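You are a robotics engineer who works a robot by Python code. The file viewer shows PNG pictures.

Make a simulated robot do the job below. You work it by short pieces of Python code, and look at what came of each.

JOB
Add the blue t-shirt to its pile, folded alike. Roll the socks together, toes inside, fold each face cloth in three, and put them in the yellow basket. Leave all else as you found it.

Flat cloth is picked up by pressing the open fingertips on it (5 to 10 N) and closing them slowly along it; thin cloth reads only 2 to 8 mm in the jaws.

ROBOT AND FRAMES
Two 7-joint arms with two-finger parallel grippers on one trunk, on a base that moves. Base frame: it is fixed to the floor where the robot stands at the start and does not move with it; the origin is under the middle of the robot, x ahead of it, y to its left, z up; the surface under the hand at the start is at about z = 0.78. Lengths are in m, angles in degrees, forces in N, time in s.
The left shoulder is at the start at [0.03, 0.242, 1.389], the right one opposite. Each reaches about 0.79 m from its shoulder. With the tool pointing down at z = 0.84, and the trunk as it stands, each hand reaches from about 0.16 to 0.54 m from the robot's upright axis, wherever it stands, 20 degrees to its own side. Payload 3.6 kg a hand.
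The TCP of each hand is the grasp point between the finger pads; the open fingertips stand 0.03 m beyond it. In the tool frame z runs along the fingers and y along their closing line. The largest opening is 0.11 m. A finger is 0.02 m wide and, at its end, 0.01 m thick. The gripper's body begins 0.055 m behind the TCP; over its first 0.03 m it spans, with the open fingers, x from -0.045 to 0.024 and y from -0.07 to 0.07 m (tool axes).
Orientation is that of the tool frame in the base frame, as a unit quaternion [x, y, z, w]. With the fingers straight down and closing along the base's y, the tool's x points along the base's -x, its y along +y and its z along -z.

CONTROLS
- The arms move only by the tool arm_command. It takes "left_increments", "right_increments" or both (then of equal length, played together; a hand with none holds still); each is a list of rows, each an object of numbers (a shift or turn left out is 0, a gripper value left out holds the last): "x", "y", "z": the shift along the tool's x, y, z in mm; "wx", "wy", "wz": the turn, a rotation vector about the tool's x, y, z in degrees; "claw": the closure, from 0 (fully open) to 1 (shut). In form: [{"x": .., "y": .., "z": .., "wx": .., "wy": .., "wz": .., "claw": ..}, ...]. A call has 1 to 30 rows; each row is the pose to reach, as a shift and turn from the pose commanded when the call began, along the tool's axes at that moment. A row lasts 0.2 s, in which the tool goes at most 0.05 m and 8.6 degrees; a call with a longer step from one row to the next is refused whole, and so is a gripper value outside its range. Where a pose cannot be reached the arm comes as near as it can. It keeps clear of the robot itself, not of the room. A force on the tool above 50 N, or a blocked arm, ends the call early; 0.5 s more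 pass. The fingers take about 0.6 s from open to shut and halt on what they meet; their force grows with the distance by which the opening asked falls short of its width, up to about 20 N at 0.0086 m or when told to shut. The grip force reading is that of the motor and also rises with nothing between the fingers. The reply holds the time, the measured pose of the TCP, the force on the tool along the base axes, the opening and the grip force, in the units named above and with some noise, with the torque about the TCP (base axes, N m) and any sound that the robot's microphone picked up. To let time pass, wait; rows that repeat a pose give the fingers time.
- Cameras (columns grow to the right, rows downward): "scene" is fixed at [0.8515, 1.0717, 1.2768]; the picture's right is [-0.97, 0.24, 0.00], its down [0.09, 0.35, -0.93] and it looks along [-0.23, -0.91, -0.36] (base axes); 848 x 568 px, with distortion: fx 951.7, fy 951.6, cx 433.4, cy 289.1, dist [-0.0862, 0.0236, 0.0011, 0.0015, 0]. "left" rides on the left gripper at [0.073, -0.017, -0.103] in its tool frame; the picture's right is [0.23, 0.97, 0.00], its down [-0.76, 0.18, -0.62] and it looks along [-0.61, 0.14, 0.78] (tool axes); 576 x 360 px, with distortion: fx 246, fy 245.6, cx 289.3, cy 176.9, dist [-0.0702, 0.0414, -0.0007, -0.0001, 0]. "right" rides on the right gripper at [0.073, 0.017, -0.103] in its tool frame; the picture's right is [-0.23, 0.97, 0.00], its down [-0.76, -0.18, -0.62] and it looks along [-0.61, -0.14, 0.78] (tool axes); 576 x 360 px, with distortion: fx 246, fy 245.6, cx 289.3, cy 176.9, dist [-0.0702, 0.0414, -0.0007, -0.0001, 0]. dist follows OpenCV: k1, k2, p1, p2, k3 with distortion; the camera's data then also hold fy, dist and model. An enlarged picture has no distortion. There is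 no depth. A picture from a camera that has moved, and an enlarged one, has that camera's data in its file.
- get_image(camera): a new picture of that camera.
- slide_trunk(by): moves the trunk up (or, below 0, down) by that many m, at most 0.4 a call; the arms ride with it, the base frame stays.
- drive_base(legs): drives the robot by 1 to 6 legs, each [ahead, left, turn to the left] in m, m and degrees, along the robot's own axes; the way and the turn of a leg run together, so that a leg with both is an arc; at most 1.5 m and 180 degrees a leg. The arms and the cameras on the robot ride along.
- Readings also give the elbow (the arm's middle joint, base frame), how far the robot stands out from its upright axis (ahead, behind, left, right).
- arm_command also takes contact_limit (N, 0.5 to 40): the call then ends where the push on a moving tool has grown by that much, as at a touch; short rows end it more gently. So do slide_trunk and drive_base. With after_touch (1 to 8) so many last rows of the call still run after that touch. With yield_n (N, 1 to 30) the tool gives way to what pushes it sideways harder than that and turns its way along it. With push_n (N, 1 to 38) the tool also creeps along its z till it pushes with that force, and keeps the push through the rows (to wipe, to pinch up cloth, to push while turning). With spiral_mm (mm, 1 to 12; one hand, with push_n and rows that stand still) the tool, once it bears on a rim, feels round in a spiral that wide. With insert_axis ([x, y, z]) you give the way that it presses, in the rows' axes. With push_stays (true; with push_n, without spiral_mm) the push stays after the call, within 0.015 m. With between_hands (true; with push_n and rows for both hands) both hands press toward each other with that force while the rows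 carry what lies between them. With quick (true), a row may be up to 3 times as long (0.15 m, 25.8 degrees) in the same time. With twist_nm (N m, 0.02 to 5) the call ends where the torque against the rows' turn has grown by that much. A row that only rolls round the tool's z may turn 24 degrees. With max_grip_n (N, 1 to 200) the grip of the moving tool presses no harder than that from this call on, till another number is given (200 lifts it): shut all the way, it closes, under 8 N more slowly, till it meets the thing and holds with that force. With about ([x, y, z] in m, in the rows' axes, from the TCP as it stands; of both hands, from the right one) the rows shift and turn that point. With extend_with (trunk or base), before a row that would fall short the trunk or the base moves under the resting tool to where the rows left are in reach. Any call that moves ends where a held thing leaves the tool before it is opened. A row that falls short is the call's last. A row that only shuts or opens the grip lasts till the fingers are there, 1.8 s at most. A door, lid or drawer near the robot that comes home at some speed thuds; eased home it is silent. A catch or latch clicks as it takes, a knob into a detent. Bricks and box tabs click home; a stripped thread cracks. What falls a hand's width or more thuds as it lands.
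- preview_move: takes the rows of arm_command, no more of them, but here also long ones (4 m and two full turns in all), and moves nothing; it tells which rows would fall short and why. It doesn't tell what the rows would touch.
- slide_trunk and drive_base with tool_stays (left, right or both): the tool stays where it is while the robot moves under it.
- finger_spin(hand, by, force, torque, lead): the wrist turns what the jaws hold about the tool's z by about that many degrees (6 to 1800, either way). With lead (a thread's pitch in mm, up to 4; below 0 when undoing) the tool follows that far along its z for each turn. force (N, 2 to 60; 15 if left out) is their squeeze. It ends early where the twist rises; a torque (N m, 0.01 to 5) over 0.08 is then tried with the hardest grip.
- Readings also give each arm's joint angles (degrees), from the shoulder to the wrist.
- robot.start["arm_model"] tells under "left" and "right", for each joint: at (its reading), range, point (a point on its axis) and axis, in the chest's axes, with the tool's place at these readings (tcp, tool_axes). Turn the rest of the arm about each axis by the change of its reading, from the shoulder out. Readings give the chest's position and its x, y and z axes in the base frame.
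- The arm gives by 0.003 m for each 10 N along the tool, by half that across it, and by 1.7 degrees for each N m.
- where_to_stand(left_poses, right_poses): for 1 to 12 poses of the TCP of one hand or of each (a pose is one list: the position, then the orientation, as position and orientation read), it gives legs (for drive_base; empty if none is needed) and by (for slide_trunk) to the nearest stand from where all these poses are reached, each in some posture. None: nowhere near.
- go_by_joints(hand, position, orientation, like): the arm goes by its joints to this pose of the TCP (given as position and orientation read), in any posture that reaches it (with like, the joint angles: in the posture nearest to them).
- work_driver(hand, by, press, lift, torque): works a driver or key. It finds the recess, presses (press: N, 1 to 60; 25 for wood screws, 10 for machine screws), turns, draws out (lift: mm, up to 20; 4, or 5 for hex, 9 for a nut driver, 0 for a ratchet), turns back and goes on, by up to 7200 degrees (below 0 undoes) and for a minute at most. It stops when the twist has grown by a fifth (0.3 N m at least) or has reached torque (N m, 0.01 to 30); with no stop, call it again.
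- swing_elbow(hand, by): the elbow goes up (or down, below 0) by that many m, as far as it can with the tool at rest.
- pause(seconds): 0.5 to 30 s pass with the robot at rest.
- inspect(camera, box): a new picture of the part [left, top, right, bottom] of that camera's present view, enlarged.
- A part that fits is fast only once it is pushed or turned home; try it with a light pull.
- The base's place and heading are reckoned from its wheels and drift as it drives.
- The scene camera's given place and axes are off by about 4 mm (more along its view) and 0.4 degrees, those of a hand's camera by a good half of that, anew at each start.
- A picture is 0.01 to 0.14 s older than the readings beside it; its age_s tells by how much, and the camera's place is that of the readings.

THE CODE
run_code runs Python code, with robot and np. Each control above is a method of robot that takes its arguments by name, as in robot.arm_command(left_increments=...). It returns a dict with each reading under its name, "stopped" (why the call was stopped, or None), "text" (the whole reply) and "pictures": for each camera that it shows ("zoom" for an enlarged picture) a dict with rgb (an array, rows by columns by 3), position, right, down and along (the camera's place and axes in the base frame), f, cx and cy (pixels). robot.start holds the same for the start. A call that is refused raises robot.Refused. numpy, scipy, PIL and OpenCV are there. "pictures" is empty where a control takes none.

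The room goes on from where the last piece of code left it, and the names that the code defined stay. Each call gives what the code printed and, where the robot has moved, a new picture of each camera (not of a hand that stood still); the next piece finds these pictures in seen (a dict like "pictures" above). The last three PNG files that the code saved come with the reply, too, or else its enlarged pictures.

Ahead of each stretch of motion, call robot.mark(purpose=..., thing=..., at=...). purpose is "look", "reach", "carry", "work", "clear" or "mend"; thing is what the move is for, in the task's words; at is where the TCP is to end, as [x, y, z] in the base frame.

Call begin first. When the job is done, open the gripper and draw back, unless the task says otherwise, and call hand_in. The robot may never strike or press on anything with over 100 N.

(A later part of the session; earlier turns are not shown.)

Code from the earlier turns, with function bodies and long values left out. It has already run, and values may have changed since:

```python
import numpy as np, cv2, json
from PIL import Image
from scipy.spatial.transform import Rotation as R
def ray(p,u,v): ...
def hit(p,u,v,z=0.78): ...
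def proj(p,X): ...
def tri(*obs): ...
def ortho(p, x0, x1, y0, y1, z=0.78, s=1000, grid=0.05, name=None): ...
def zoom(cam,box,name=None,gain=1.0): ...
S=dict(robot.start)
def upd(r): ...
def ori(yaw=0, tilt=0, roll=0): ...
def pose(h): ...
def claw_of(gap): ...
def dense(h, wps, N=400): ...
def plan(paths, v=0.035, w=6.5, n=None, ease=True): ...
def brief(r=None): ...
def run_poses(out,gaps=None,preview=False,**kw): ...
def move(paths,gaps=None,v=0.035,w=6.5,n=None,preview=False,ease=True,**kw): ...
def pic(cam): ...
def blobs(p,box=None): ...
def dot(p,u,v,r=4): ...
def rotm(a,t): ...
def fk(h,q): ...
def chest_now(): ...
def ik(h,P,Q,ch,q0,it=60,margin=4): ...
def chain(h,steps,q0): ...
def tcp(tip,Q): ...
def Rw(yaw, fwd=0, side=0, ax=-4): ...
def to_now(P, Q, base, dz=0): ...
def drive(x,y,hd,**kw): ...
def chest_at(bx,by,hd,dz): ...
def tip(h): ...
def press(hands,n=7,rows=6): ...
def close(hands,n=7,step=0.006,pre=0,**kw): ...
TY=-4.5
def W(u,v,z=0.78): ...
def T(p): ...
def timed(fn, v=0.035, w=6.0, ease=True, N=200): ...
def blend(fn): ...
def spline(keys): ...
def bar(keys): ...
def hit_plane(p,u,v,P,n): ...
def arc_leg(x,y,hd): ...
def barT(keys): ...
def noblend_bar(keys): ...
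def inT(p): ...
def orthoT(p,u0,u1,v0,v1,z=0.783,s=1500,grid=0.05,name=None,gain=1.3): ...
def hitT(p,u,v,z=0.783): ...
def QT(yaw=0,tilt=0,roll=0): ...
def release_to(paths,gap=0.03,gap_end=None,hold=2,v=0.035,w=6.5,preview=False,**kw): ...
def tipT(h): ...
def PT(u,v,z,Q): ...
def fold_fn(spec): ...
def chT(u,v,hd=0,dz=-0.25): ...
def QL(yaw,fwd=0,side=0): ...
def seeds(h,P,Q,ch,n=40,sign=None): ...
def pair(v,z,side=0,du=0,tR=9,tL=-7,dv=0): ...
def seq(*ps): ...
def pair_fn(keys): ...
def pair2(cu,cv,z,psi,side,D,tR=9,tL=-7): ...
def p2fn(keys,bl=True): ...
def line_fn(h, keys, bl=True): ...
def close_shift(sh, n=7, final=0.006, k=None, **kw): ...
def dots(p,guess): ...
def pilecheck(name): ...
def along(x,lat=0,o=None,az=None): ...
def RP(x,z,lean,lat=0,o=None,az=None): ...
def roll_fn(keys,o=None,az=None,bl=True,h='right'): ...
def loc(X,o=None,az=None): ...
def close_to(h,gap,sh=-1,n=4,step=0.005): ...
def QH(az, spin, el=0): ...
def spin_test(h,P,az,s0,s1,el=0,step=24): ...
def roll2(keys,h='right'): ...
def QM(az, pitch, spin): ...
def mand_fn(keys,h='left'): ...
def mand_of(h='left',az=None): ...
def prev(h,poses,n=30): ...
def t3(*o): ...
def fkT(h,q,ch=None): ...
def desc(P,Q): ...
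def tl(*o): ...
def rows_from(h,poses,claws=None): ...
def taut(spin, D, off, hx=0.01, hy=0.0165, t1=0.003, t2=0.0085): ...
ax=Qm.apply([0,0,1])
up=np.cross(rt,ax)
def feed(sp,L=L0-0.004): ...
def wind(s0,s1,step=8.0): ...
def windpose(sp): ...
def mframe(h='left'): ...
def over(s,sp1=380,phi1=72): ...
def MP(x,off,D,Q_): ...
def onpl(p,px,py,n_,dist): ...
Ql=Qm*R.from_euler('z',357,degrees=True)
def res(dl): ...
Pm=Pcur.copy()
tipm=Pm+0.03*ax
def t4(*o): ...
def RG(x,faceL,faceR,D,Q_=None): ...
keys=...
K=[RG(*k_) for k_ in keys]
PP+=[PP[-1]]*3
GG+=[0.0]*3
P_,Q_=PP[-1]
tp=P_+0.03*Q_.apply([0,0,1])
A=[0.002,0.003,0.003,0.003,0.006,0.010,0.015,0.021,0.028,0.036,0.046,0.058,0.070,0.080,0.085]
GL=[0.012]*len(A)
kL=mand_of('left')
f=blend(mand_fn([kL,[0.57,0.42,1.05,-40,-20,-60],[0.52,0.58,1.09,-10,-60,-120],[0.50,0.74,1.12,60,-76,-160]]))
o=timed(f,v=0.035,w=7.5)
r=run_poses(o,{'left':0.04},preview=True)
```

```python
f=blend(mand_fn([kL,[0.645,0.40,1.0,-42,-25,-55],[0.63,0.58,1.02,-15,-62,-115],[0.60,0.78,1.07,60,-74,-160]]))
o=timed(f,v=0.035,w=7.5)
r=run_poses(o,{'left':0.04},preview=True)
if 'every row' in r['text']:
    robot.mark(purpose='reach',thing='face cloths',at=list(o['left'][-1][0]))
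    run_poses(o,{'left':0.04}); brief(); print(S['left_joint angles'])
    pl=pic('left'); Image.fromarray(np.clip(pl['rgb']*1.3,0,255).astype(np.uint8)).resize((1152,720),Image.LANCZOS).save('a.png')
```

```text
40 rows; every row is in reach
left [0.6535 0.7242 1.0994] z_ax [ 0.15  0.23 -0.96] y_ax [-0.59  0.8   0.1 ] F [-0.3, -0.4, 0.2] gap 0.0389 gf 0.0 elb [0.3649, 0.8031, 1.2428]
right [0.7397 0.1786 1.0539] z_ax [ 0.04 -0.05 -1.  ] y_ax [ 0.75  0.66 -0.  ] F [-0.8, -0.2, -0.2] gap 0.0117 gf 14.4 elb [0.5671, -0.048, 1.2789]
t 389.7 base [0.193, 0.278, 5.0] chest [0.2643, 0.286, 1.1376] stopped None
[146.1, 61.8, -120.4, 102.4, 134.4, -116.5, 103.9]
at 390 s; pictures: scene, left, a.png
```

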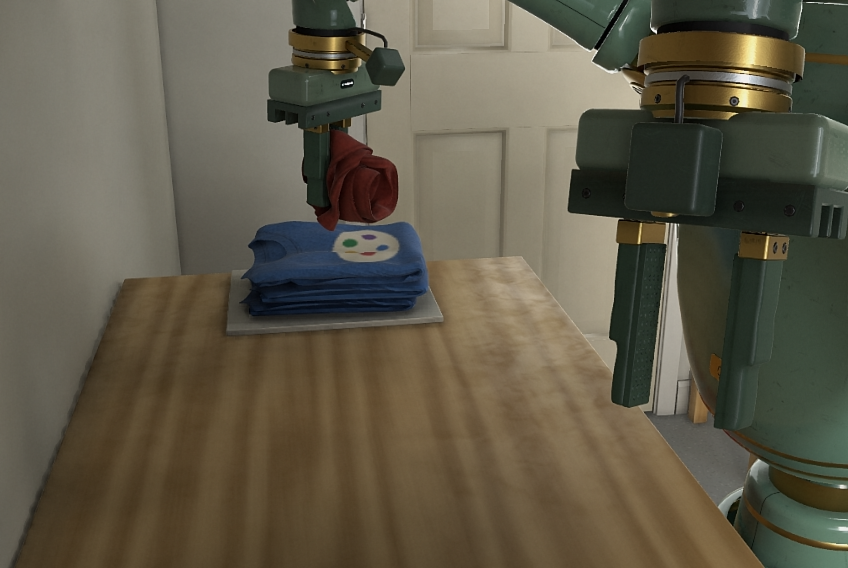

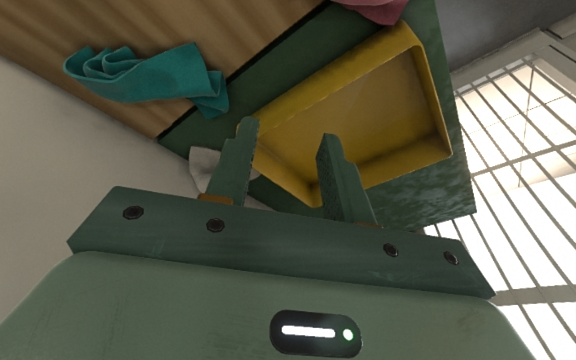

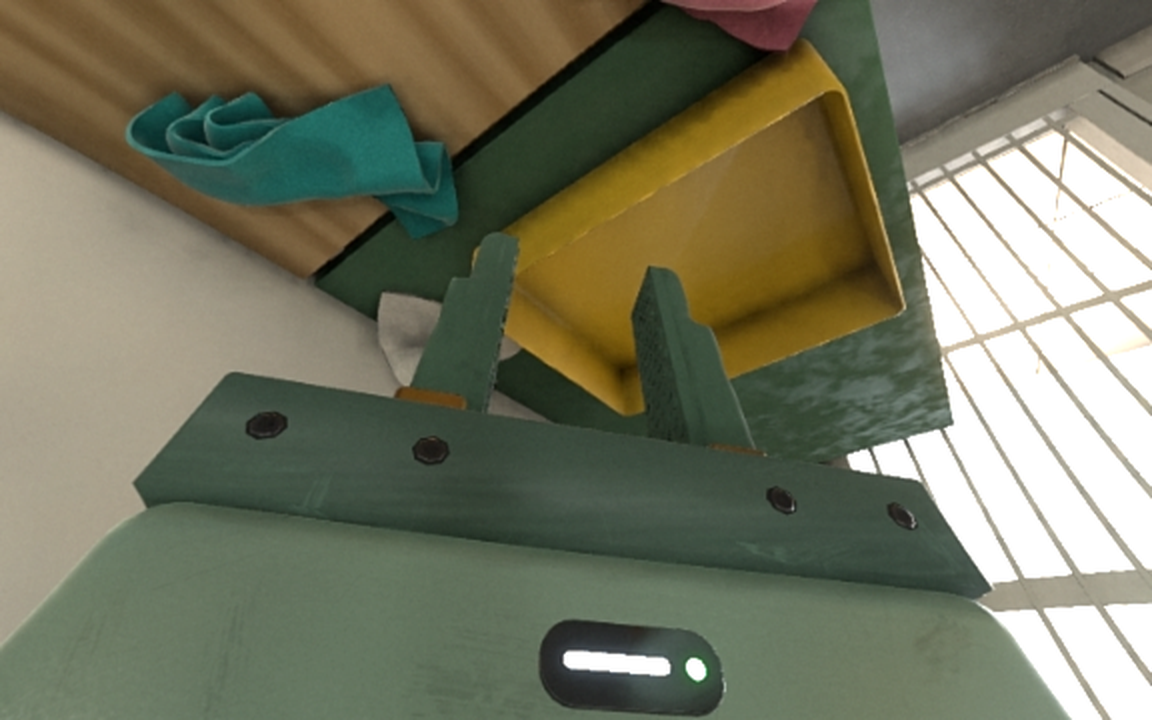

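```python
print(T(pl['position']))
zb=zoom('left',[170,0,490,200],'c.png',1.8)
orthoT(pl,0.35,1.05,0.55,1.45,z=0.78,s=1000,grid=0.05,name='a.png',gain=1.8)
orthoT(pl,0.35,1.05,0.55,1.45,z=0.88,s=1000,grid=0.05,name='b.png',gain=1.8)
```

```text
[0.5393 0.6903 1.1776]
at 390 s; pictures: c.png, a.png, b.png
```

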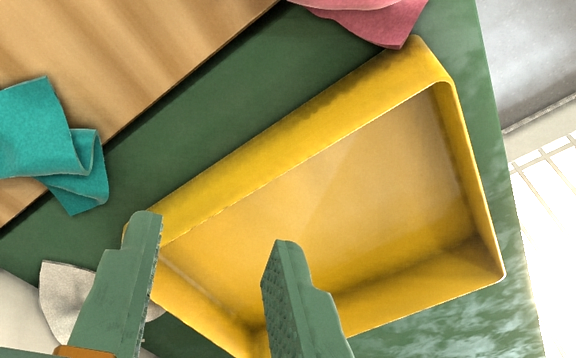

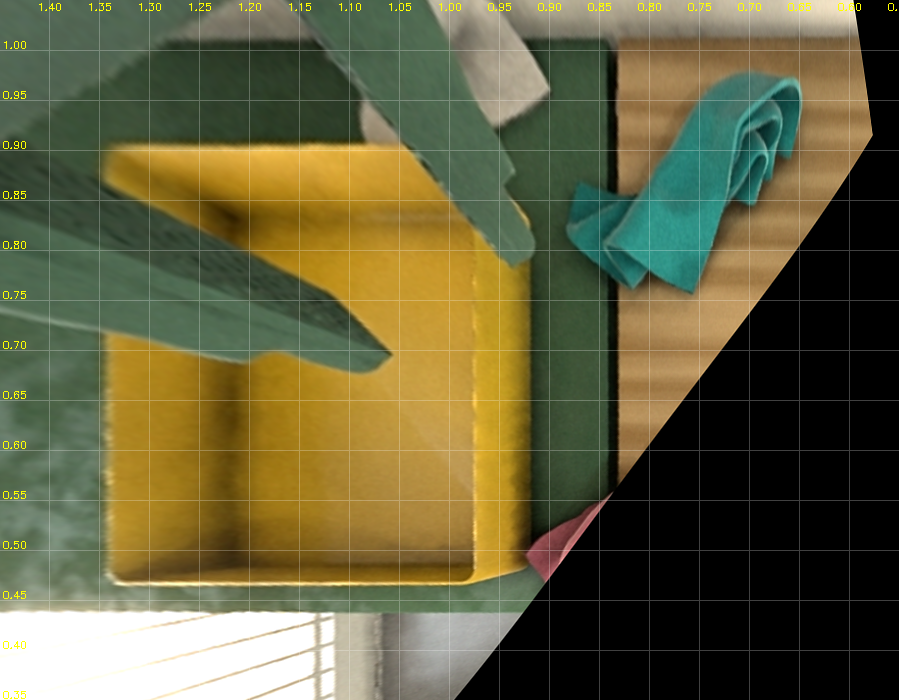

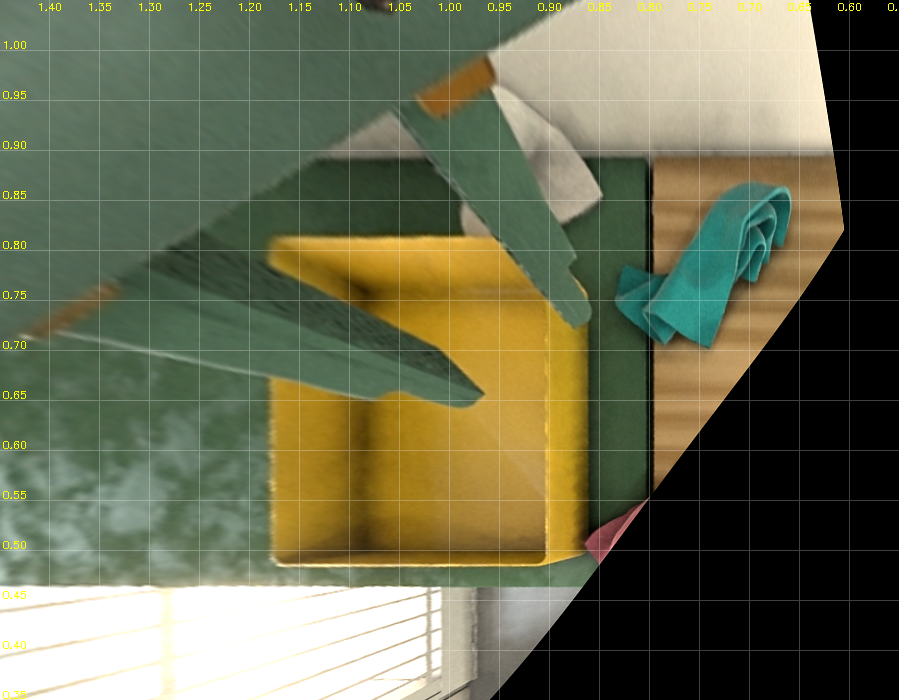

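```python
BAS=dict(u0=0.481,u1=0.837,v0=0.921,v1=1.217,rim=0.856)
print({k:v for k,v in S.items() if 'stands' in k or 'out' in k})
bt=(0.07,1.02,20); bw=W(bt[0],bt[1]); base_t=(bw[0],bw[1],TY+bt[2])
Pn,Qn=to_now(*PT(0.60,1.14,0.96,QT(0,3,0)),base_t); print(T(Pn))
Pl_,Ql2=to_now(*PT(0.42,1.40,1.0,QT(-10,0,0)),base_t); print(T(Pl_))
r=move({'right':[(Pn,Qn)]},preview=True)
print(prev('right',[(Pn,Qn),to_now(*PT(0.60,1.18,0.795,QT(0,3,0)),base_t)]))
```

```text
{'stands out': [0.59, 0.32, 0.58, 0.44], "left joints allow a turn about the tool's z of": [310.0, -80.0], "right joints allow a turn about the tool's z of": [50.0, -360.0], 'left hand out of reach, approached as far as the arm can': 'row 7 (row 7: joint 2 at its end (1 is at the shoulder); short by 0.007 m and 0.0 degrees)'}
[0.712 0.314 0.99 ]
[0.584  0.6021 1.03  ]
8 rows; every row is in reach
every row is in reach
at 390 s; pictures: scene
```

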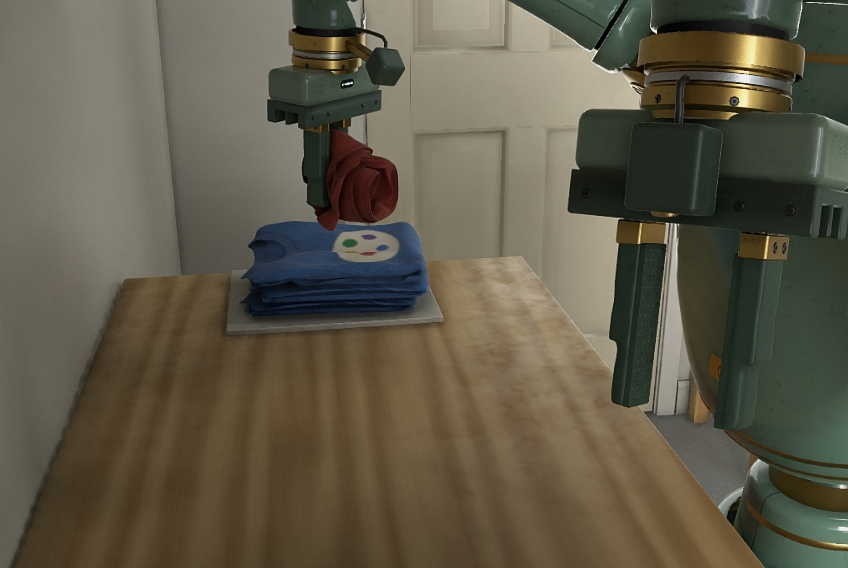

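```python
Pl_,Ql2=to_now(*PT(0.46,1.38,1.02,QT(-45,5,0)),base_t)
paths={'right':[(Pn,Qn)],'left':[(Pl_,Ql2)]}
r=move(paths,w=7.5,preview=True)
def legs_to(pts):
    # pts: list of (u,v,heading) in the table frame -> legs for drive_base
    cur=list(S['robot x, y, heading']); L=[]
    for u,v,hd in pts:
        w_=W(u,v); H=TY+hd; th=np.radians(H-cur[2])
        d_=R.from_euler('z',-cur[2],degrees=True).apply([w_[0]-cur[0],w_[1]-cur[1],0])
        if abs(th)>1e-3: d_=R.from_euler('z',-th/2).apply(d_)*(th/2)/np.sin(th/2)
        L.append([round(float(d_[0]),4),round(float(d_[1]),4),round(float(H-cur[2]),2)]); cur=[w_[0],w_[1],H]
    return L
def baseT():
    b=S['robot x, y, heading']; t=T(np.array([b[0],b[1],0])); return np.round([t[0],t[1],b[2]-TY],3)
if 'every row' in r['text']:
    P_,_=PT(0.60,1.18,0.795,QT(0,3,0))
    robot.mark(purpose='carry',thing='socks',at=list(P_))
    move(paths,w=7.5)
    r=upd(robot.drive_base(legs=legs_to([(0.06,0.62,20),(0.07,1.02,20)]))); brief(); print(baseT(),tipT('right'),tipT('left'))
```

```text
15 rows; every row is in reach
left [0.5684 1.3328 1.0488] z_ax [ 0.06 -0.06 -1.  ] y_ax [0.76 0.64 0.  ] F [-0.1, 0.2, -0.3] gap 0.0389 gf 0.1 elb [0.3302, 1.523, 1.2129]
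right [0.6876 1.0802 0.9897] z_ax [ 0.05 -0.01 -1.  ] y_ax [ 0.09  1.   -0.  ] F [-0.5, -0.7, -0.2] gap 0.0115 gf 14.2 elb [0.6019, 0.805, 1.2262]
t 398.3 base [0.1491, 1.0025, 15.7] chest [0.2196, 1.0261, 1.1374] stopped None
[ 0.07   1.011 20.2  ] [0.6023 1.1308 0.9597] [0.464  1.3715 1.0189]
at 399 s; pictures: scene, right, left
```

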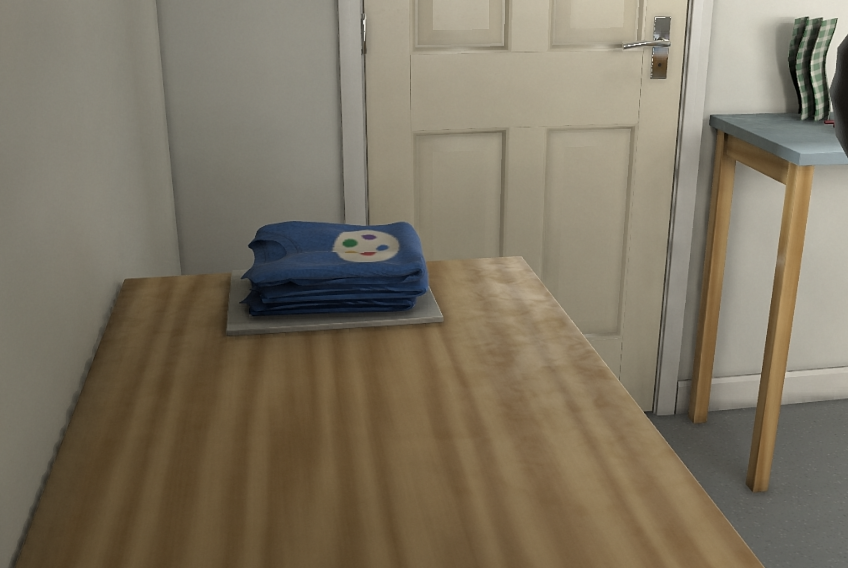

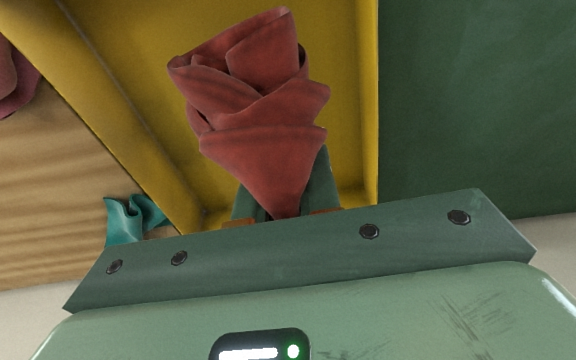

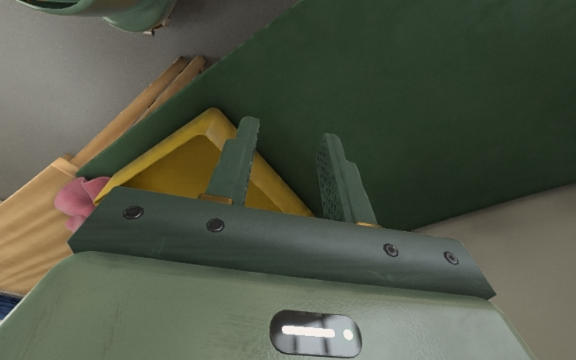

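```python
pr=pic('right'); pl=pic('left')
z1=zoom('right',[330,0,430,63],'a.png',2.0)
z2=zoom('left',[170,90,290,165],'b.png',2.0)
for px,py in [(377.5,10),(377.5,100),(377,195)]: print('rim',hitT(pr,px,py,0.856).round(3))
for px,py in [(357,10),(361,100),(364,180)]: print('floor',hitT(pr,px,py,0.785).round(3))
print(hitT(pl,214,108,0.78).round(3),hitT(pl,207,135,0.856).round(3))
zr=zoom('right',[150,0,420,169]); 
```

```text
rim [0.566 1.212 0.856]
rim [0.644 1.211 0.856]
rim [0.783 1.21  0.856]
floor [0.574 1.211 0.785]
floor [0.676 1.21  0.785]
floor [0.821 1.207 0.785]
[0.488 1.207 0.78 ] [0.494 1.212 0.856]
at 399 s; pictures: a.png, b.png
```

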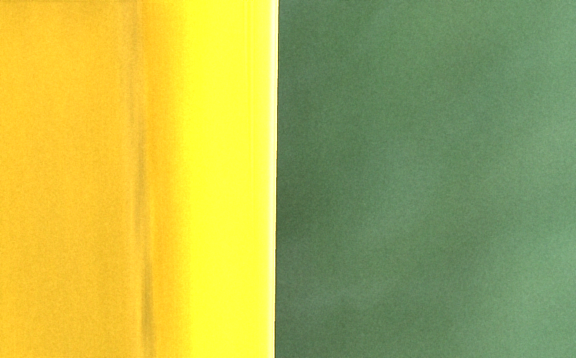

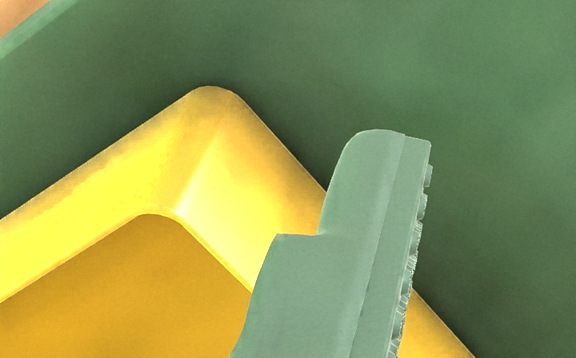

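```python
t=tipT('right')
fn=line_fn('right',[[t[0],t[1],t[2],0,3,0],[0.605,1.13,0.86,0,2,0],[0.606,1.136,0.812,0,0,0],[0.606,1.155,0.799,0,0,0],[0.606,1.178,0.795,0,0,0]])
o=timed(fn,v=0.018)
r=run_poses(o,preview=True)
if 'every row' in r['text']:
    r=run_poses(o); brief(); print(tipT('right'))
    zr=zoom('right',[120,0,420,188],'a.png',1.8)
```

```text
13 rows; every row is in reach
left [0.5686 1.3322 1.0491] z_ax [ 0.06 -0.06 -1.  ] y_ax [0.76 0.64 0.  ] F [-0.1, -0.1, 0.0] gap 0.0389 gf 0.1 elb [0.3303, 1.5222, 1.2128]
right [0.6967 1.1259 0.8254] z_ax [ 0.  0. -1.] y_ax [0.08 1.   0.  ] F [-0.4, -0.8, 0.0] gap 0.0115 gf 13.7 elb [0.608, 0.867, 1.1119]
t 401.6 base [0.149, 1.0022, 15.6] chest [0.2195, 1.0253, 1.1376] stopped None
[0.6063 1.1772 0.7954]
at 402 s; pictures: scene, right, a.png
```

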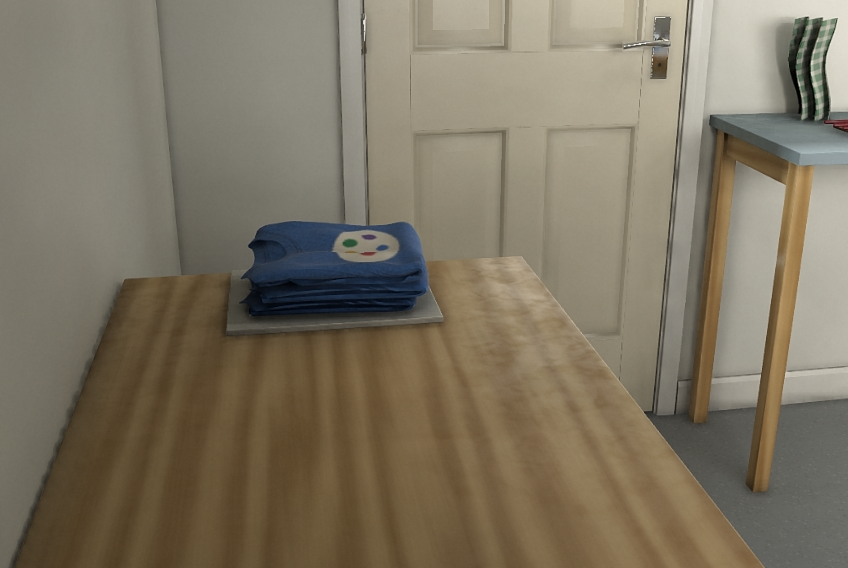

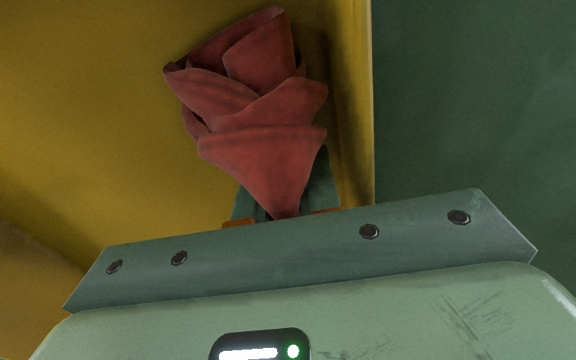

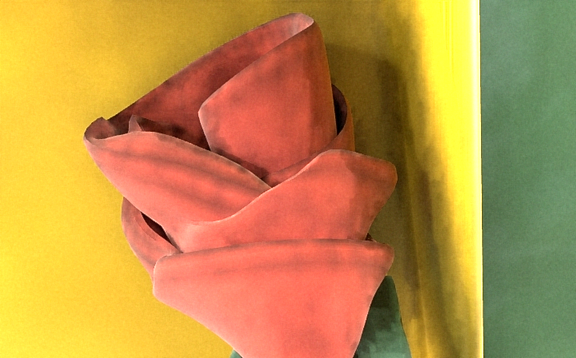

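```python
g0=S['right_finger_gap']; PP=[];GG=[]
for g in (0.018,0.028,0.040,0.052,0.06,0.06):
    PP.append(PT(0.606,1.178+0.003-(g-g0)/2 if g>0.02 else 1.178,0.795,QT(0,0,0))); GG.append(g)
vc=1.181-(0.06-g0)/2
fs=spline([[0.606,vc,0.795],[0.640,vc,0.80],[0.648,vc-0.003,0.85],[0.60,1.13,0.93]])
o2=timed(lambda s:{'right':PT(*fs(s),QT(0,0,0))},v=0.02)['right']
robot.mark(purpose='clear',thing='socks',at=list(o2[-1][0]))
r=run_poses({'right':PP+o2},{'right':GG+[0.06]*len(o2)}); brief()
pr=pic('right'); c_=proj(pr,W(0.56,1.17,0.81))[0]; print(c_)
zr=zoom('right',[220,0,460,150],'a.png',1.8)
```

```text
left [0.5685 1.3323 1.049 ] z_ax [ 0.06 -0.06 -1.  ] y_ax [0.76 0.64 0.  ] F [0.0, 0.0, -0.1] gap 0.0389 gf 0.2 elb [0.3303, 1.5222, 1.2128]
right [0.6869 1.0795 0.9594] z_ax [-0.01 -0.   -1.  ] y_ax [ 0.07  1.   -0.  ] F [-0.3, -0.5, -0.3] gap 0.0595 gf 0.1 elb [0.609, 0.8062, 1.2009]
t 405.7 base [0.149, 1.0022, 15.6] chest [0.2194, 1.0253, 1.1377] stopped None
[323.5949  25.396 ]
at 406 s; pictures: scene, right, a.png
```

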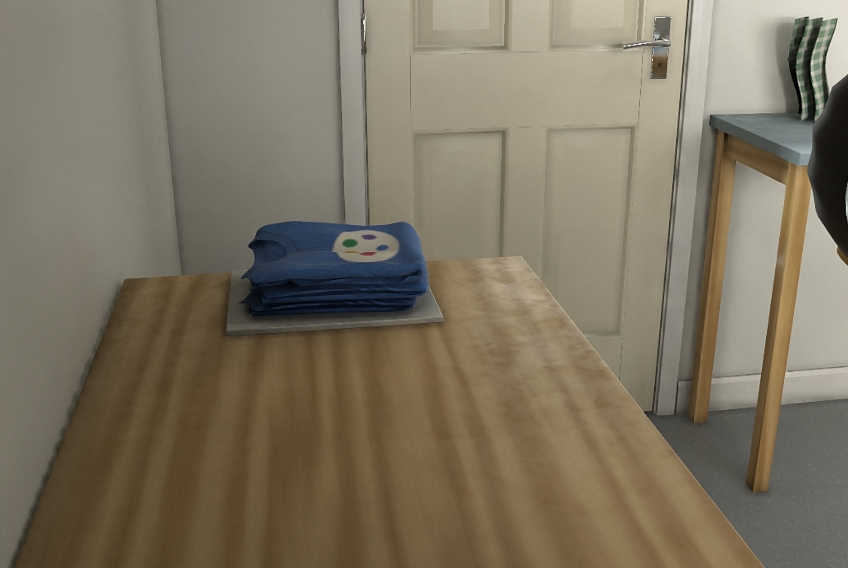

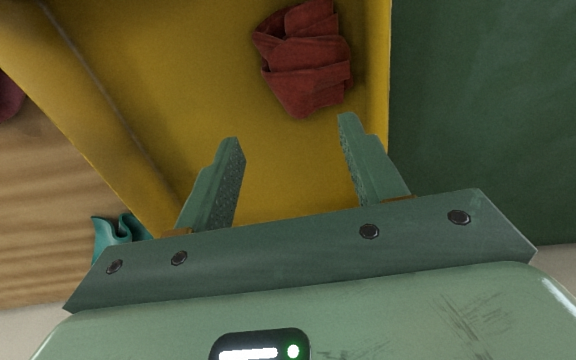

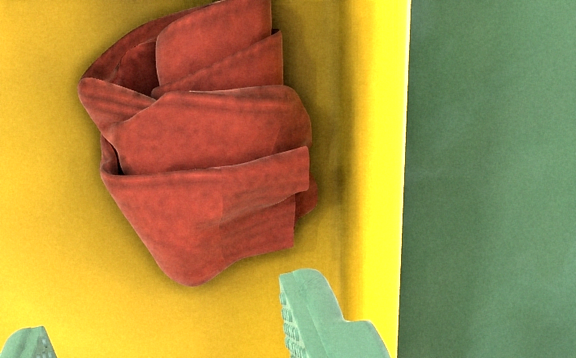

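```python
orthoT(pr,0.47,0.67,1.07,1.25,z=0.81,s=4000,grid=0.02,name='a.png',gain=2.0)
z2=zoom('left',[150,110,310,210],'b.png',2.0)
```

```text
at 406 s; pictures: a.png, b.png
```

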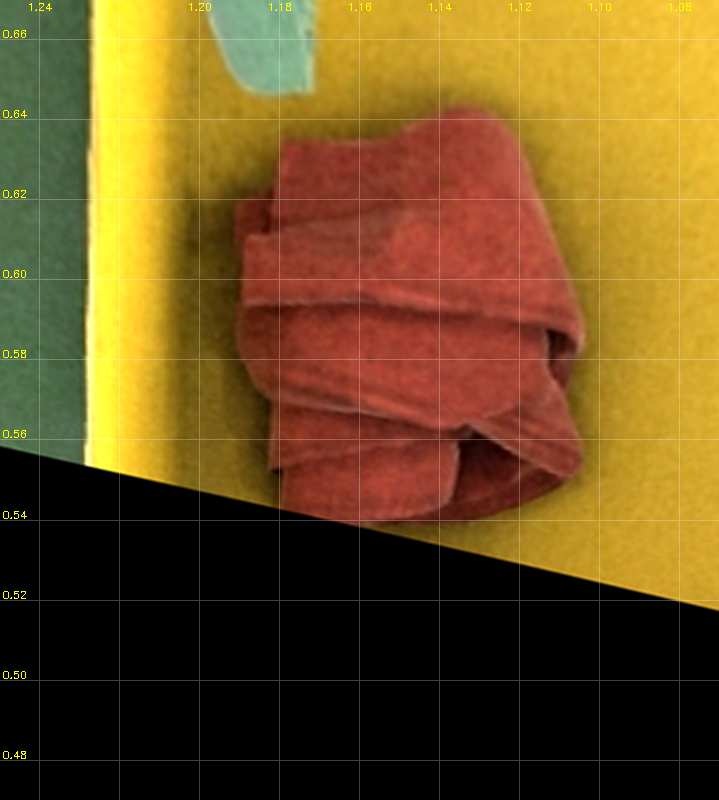

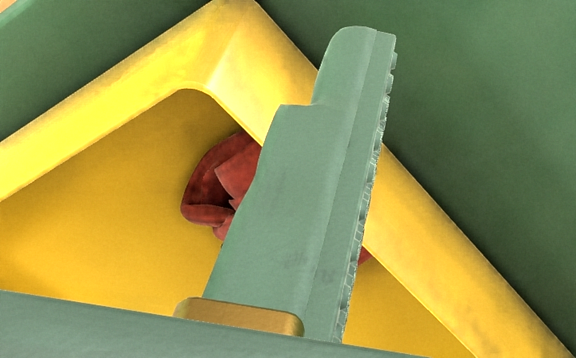

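```python
t=tipT('right')
fn=line_fn('right',[[t[0],t[1],t[2],0,0,0],[0.55,0.96,0.96,0,-5,0],[0.51,0.79,0.95,0,-10,0]])
o=timed(fn)
r=run_poses(o,{'right':0.04},preview=True)
if 'every row' in r['text']:
    robot.mark(purpose='reach',thing='pink face cloth',at=list(o['right'][-1][0]))
    r=run_poses(o,{'right':0.04}); brief()
    pr=pic('right'); pk1=pr
    orthoT(pr,0.38,0.70,0.60,0.98,z=0.795,s=2400,grid=0.02,name='a.png',gain=1.6)
```

```text
13 rows; every row is in reach
left [0.5683 1.332  1.0493] z_ax [ 0.06 -0.06 -1.  ] y_ax [0.76 0.64 0.  ] F [-0.1, 0.1, -0.1] gap 0.0389 gf 0.1 elb [0.3303, 1.5222, 1.2128]
right [0.5741 0.7472 0.9797] z_ax [-0.16  0.02 -0.99] y_ax [0.08 1.   0.01] F [-0.5, -0.6, -0.2] gap 0.0396 gf 0.0 elb [0.4319, 0.512, 1.1491]
t 408.6 base [0.149, 1.0022, 15.6] chest [0.2193, 1.0249, 1.1377] stopped None
at 409 s; pictures: scene, right, a.png
```

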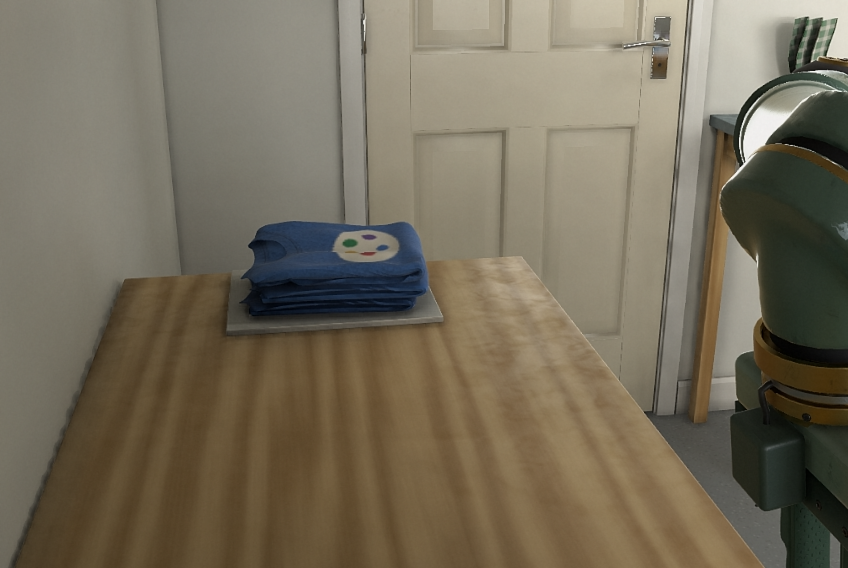

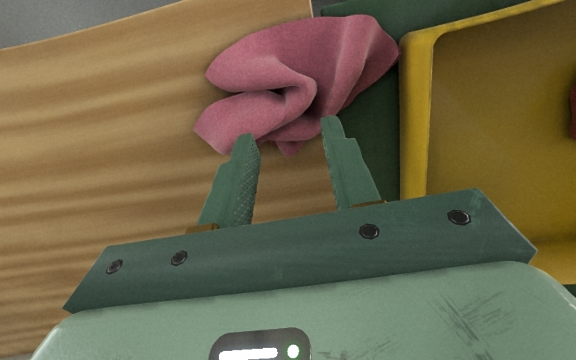

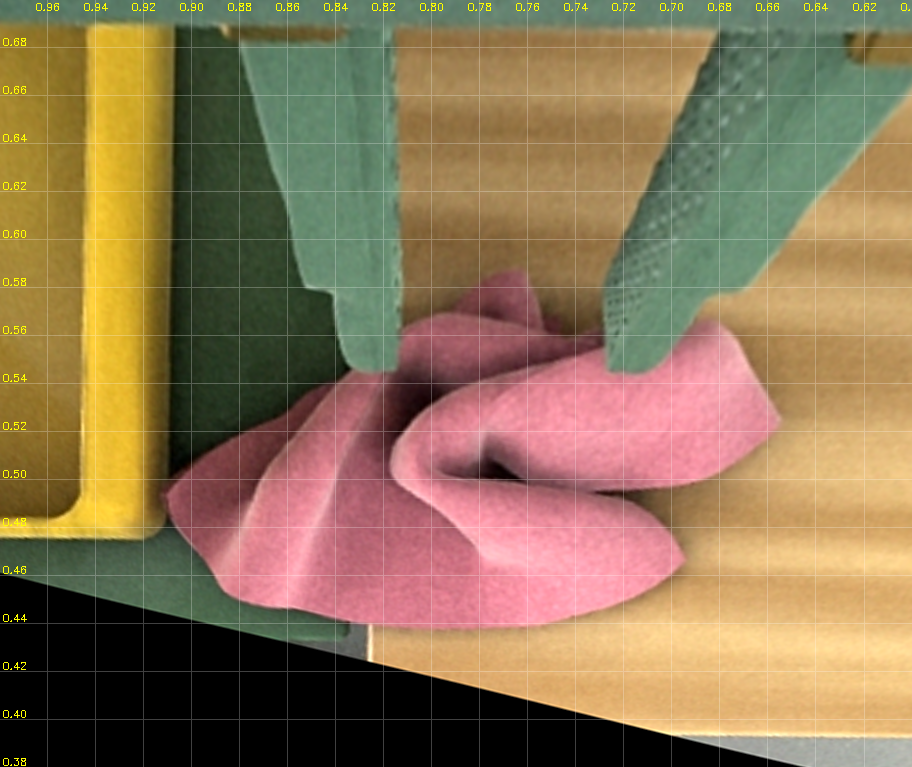

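```python
za=zoom('right',[180,0,420,165],'a.png',1.4)
zb=zoom('right',[180,50,320,165],'b.png',1.3)
zc=zoom('right',[300,5,420,125],'c.png',1.7)
```

```text
at 409 s; pictures: a.png, b.png, c.png
```

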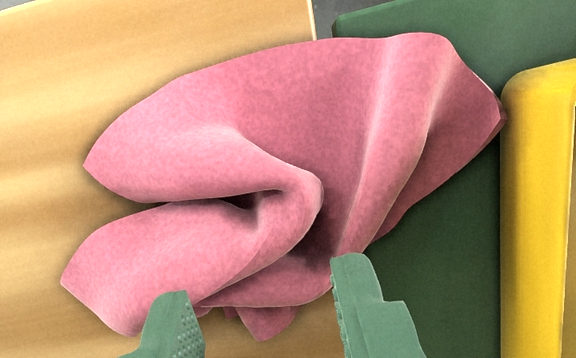

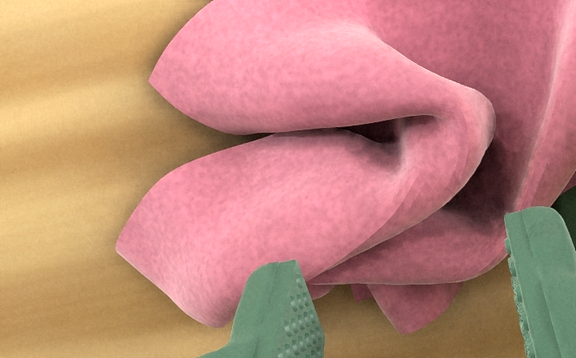

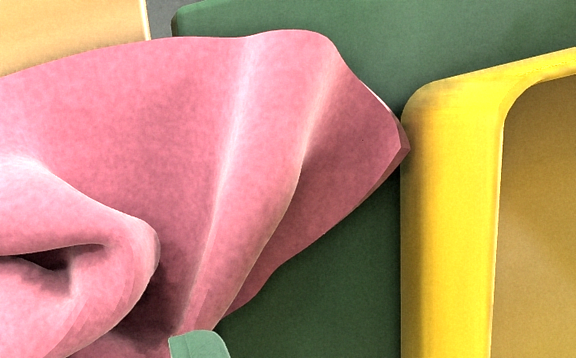

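```python
t=tipT('right')
fn=line_fn('right',[[t[0],t[1],t[2],0,-10,0],[0.50,0.84,0.90,55,2,0],[0.49,0.878,0.845,88,10,0],[0.49,0.886,0.80,90,10,0]])
o=timed(fn,v=0.025,w=7.5)
r=run_poses(o,{'right':0.046},preview=True)
if 'every row' in r['text']:
    robot.mark(purpose='reach',thing='pink face cloth',at=list(o['right'][-1][0]))
    r=run_poses(o,{'right':0.046}); brief()
    za=zoom('right',[190,30,410,168],'a.png',1.6)
```

```text
16 rows; every row is in reach
left [0.5684 1.332  1.0494] z_ax [ 0.06 -0.06 -1.  ] y_ax [0.76 0.65 0.01] F [-0.1, -0.2, -0.3] gap 0.0389 gf 0.0 elb [0.3303, 1.5222, 1.2128]
right [0.5568 0.8397 0.829 ] z_ax [ 0.01  0.17 -0.99] y_ax [-1.    0.08  0.01] F [-0.1, -0.7, -0.1] gap 0.0456 gf 0.1 elb [0.491, 0.5469, 1.1238]
t 412.2 base [0.149, 1.0022, 15.6] chest [0.2191, 1.025, 1.1382] stopped None
at 412 s; pictures: scene, right, a.png
```

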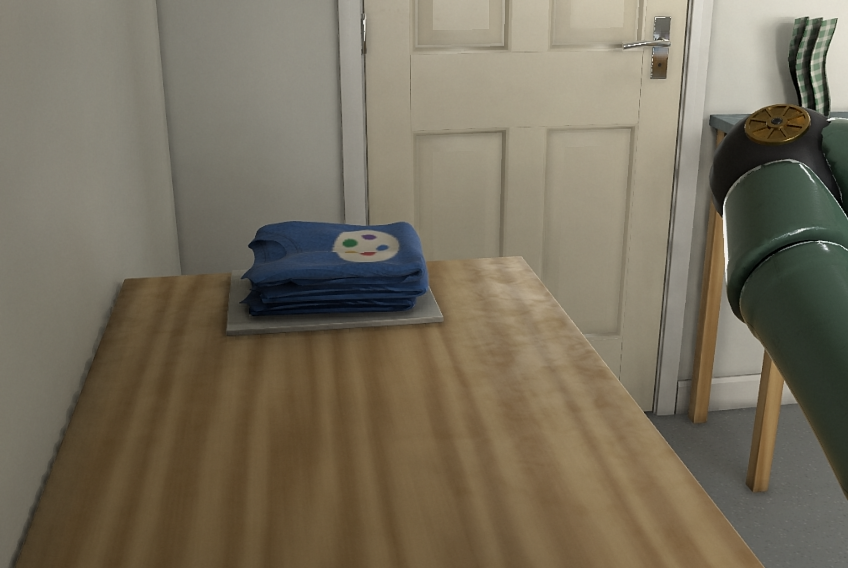

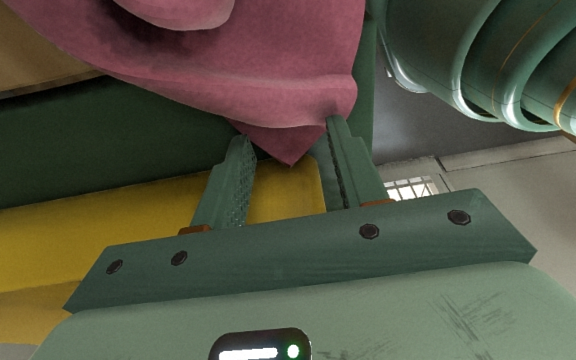

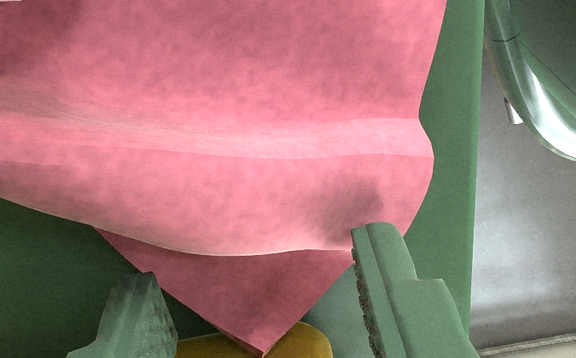

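```python
run_poses({'right':[PT(0.49,0.888,0.793,QT(90,10,0)),PT(0.49,0.889,0.789,QT(90,10,0))]})
press(['right'],5,6); print(tipT('right'),S['right_force'])
close_shift({'right':0},n=5,final=0.008); brief(); print(tipT('right'))
za=zoom('right',[190,30,410,168],'a.png',1.6)
```

```text
[0.4902 0.889  0.7848] [-1.0, -1.1, 2.7]
left [0.5682 1.3322 1.0493] z_ax [ 0.06 -0.06 -1.  ] y_ax [0.76 0.65 0.01] F [-0.1, -0.2, 0.0] gap 0.0389 gf 0.1 elb [0.3303, 1.5222, 1.2128]
right [0.556  0.844  0.8143] z_ax [ 0.01  0.17 -0.98] y_ax [-1.    0.08  0.  ] F [-0.2, -0.8, 5.3] gap 0.0079 gf 9.5 elb [0.497, 0.552, 1.118]
t 423.1 base [0.149, 1.0022, 15.6] chest [0.2189, 1.0251, 1.1381] stopped None
[0.488  0.8902 0.7848]
at 423 s; pictures: scene, right, a.png
```

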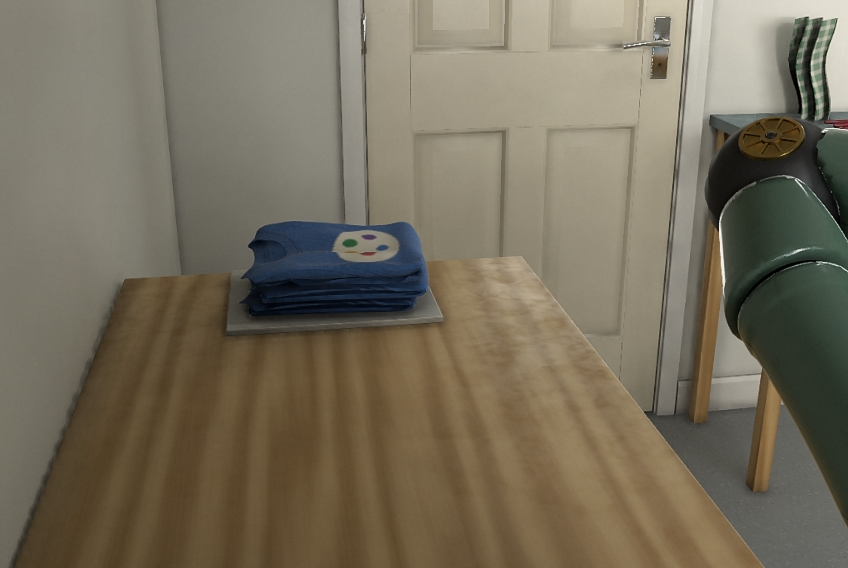

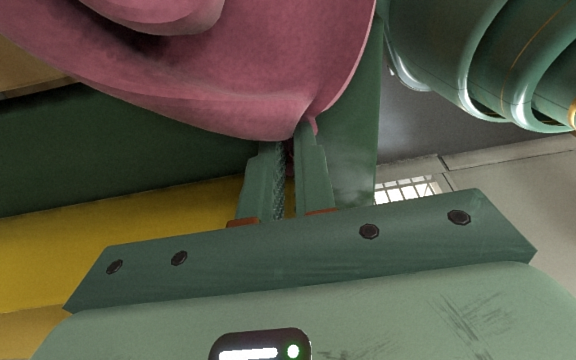

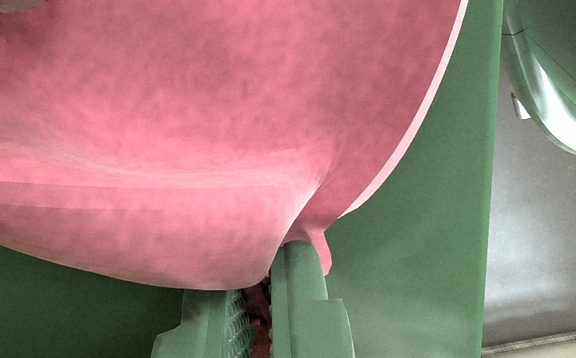

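```python
t=tipT('right')
for yw,tl,rl in ((60,0,0),(30,0,0),(30,15,0),(20,30,0),(90,0,-25)):
    fn=line_fn('right',[[t[0],t[1],t[2],90,10,0],[0.50,0.85,0.88,85,8,0],[0.53,0.83,1.05,(yw+85)/2,tl/2,rl/2],[0.57,0.84,1.24,yw,tl,rl]])
    print(yw,tl,rl,prev('right',[fn(s)['right'] for s in np.linspace(0,1,16)[1:]])[:160])
```

```text
60 0 0 right hand would fall short: row 12, 13, 14, 15 (row 12: joint 1, 5 at its end (1 is at the shoulder); short by 0.02 m and 1.0 degrees; another posture of the a
30 0 0 right hand would fall short: row 12, 13, 14, 15 (row 12: joint 1, 5 at its end (1 is at the shoulder); short by 0.02 m and 3.0 degrees; another posture of the a
30 15 0 right hand would fall short: row 13, 14, 15 (row 13: joint 1, 5 at its end (1 is at the shoulder); short by 0.02 m and 3.0 degrees; another posture of the arm r
20 30 0 every row is in reach
90 0 -25 every row is in reach
at 423 s; pictures: scene
```

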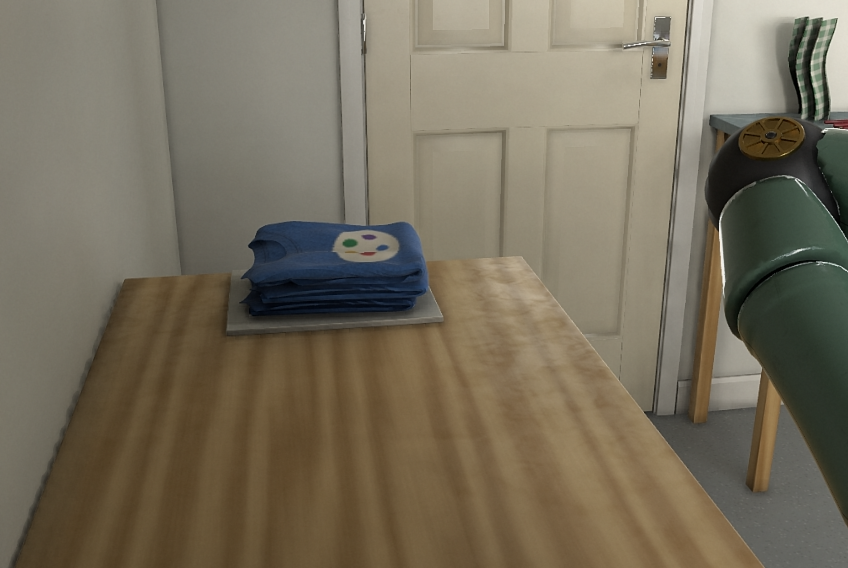

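```python
t=tipT('right'); tl_=tipT('left')
fR=line_fn('right',[[t[0],t[1],t[2],90,10,0],[0.50,0.85,0.88,85,8,0],[0.53,0.82,1.05,52,15,0],[0.56,0.82,1.24,20,30,0]])
fL=line_fn('left',[[tl_[0],tl_[1],tl_[2],-45,5,0],[0.47,1.24,1.0,-65,68,0]])
o=timed(lambda s:{**fR(s),**fL(s)},v=0.035,w=7)
r=run_poses(o,{'left':0.05,'right':[0.0]*len(o['right'])},preview=True)
if 'every row' in r['text']:
    robot.mark(purpose='carry',thing='pink face cloth',at=list(o['right'][-1][0]))
    r=run_poses(o,{'left':0.05,'right':[0.0]*len(o['right'])}); brief()
    pl=pic('left'); Image.fromarray(np.clip(pl['rgb']*1.3,0,255).astype(np.uint8)[::-1,::-1]).resize((1152,720),Image.LANCZOS).save('a.png')
```

```text
16 rows; every row is in reach
left [0.5568 1.2252 1.0114] z_ax [ 0.32 -0.87 -0.37] y_ax [ 0.94  0.35 -0.  ] F [-0.3, -0.3, -0.5] gap 0.0508 gf 0.0 elb [0.258, 1.5571, 1.0649]
right [0.6066 0.7674 1.2646] z_ax [ 0.48  0.14 -0.87] y_ax [-0.27  0.96  0.  ] F [0.4, 0.0, -0.6] gap 0.0067 gf 7.2 elb [0.445, 0.5381, 1.235]
t 426.8 base [0.149, 1.0022, 15.6] chest [0.2193, 1.0248, 1.1371] stopped None
at 428 s; pictures: scene, right, left, a.png
```

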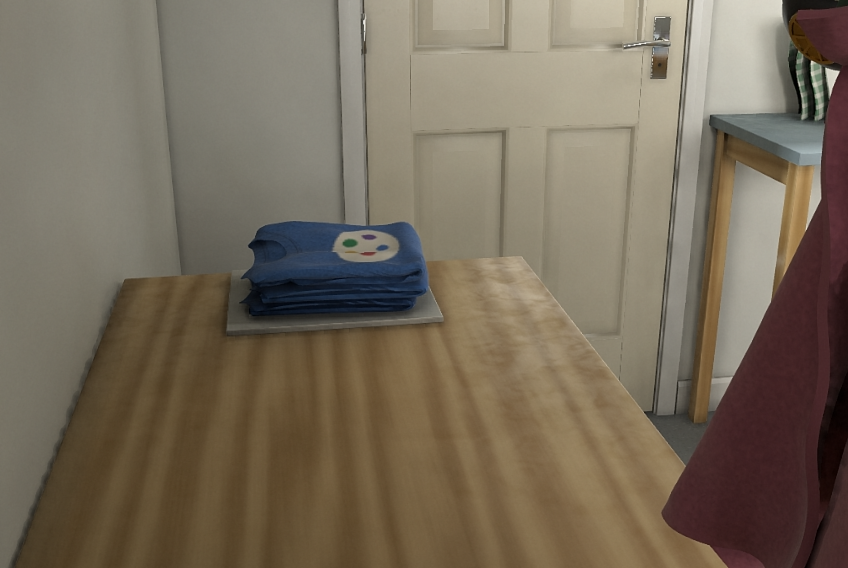

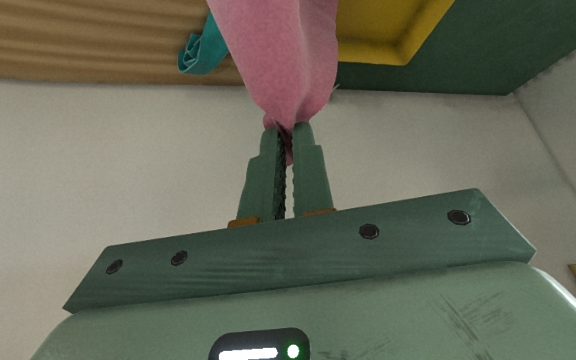

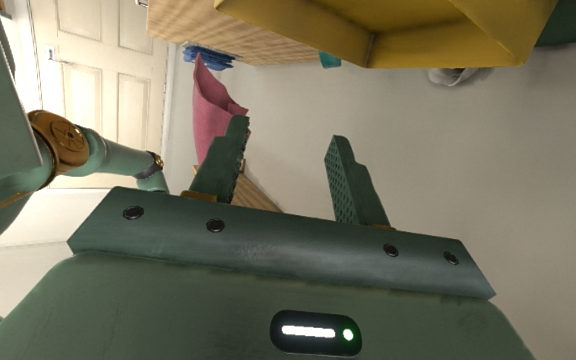

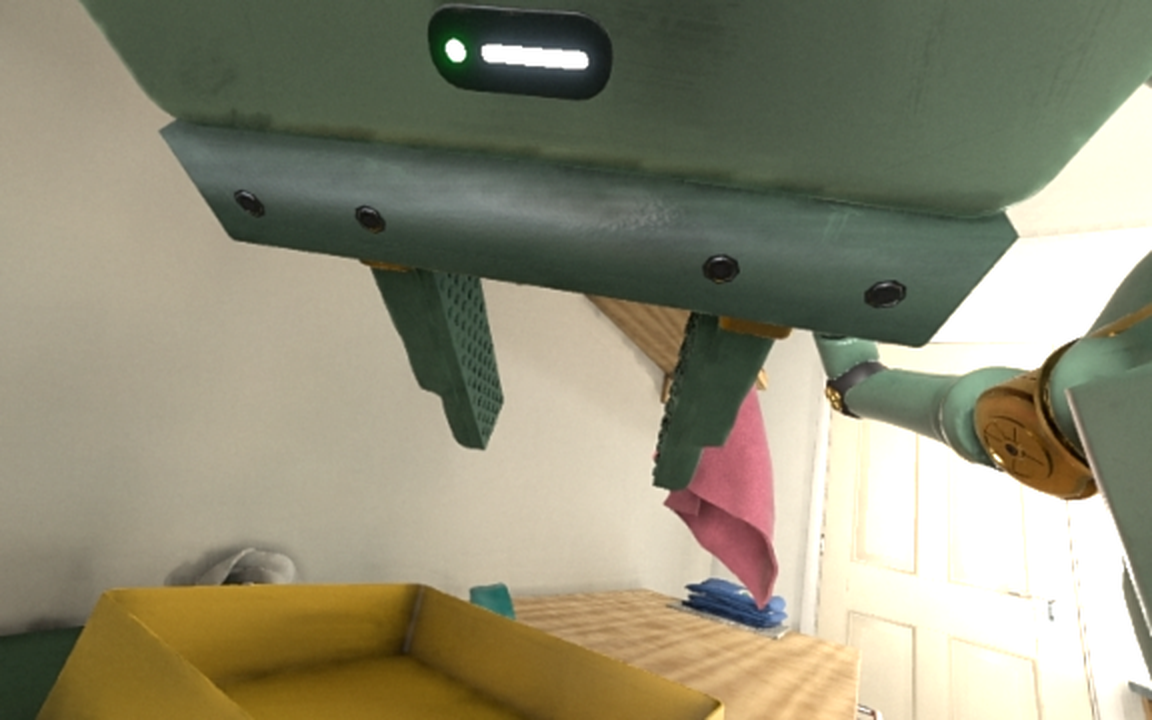

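```python
def un(px,py): return (575.5-px/2,359.5-py/2)
def hitu(p,px,py,u):
    o_,d_=ray(p,px,py); o_=T(o_); d_=R.from_euler('z',-TY,degrees=True).apply(d_); return o_+d_*(u-o_[0])/d_[0]
def hitv(p,px,py,v):
    o_,d_=ray(p,px,py); o_=T(o_); d_=R.from_euler('z',-TY,degrees=True).apply(d_); return o_+d_*(v-o_[1])/d_[1]
a=hitu(pl,*un(585,295),1.01); b=hitu(pl,*un(668,378),1.01); print('shelf wall edge',a.round(2),b.round(2))
print('shelf outer corner',hitv(pl,*un(765,375),b[1]).round(2))
print('bottom',hitv(pl,*un(762,605),0.82).round(3),'side',hitv(pl,*un(666,503),0.82).round(3))
ps=pic('scene'); X,e=tri((ps,663,515),(pl,*un(666,503))); print(T(X).round(3),e)
zl=zoom('left',[150,40,310,220]); Image.fromarray(np.clip(zl['rgb']*1.2,0,255).astype(np.uint8)[::-1,::-1]).save('a.png')
```

```text
shelf wall edge [1.01 0.45 1.48] [ 1.01 -0.16  1.47]
shelf outer corner [ 0.69 -0.16  1.5 ]
bottom [0.477 0.82  0.928] side [0.591 0.82  1.008]
[0.6   0.783 1.014] [np.float64(0.006432330701876092), np.float64(0.006432330701876117)]
at 432 s; pictures: a.png
```

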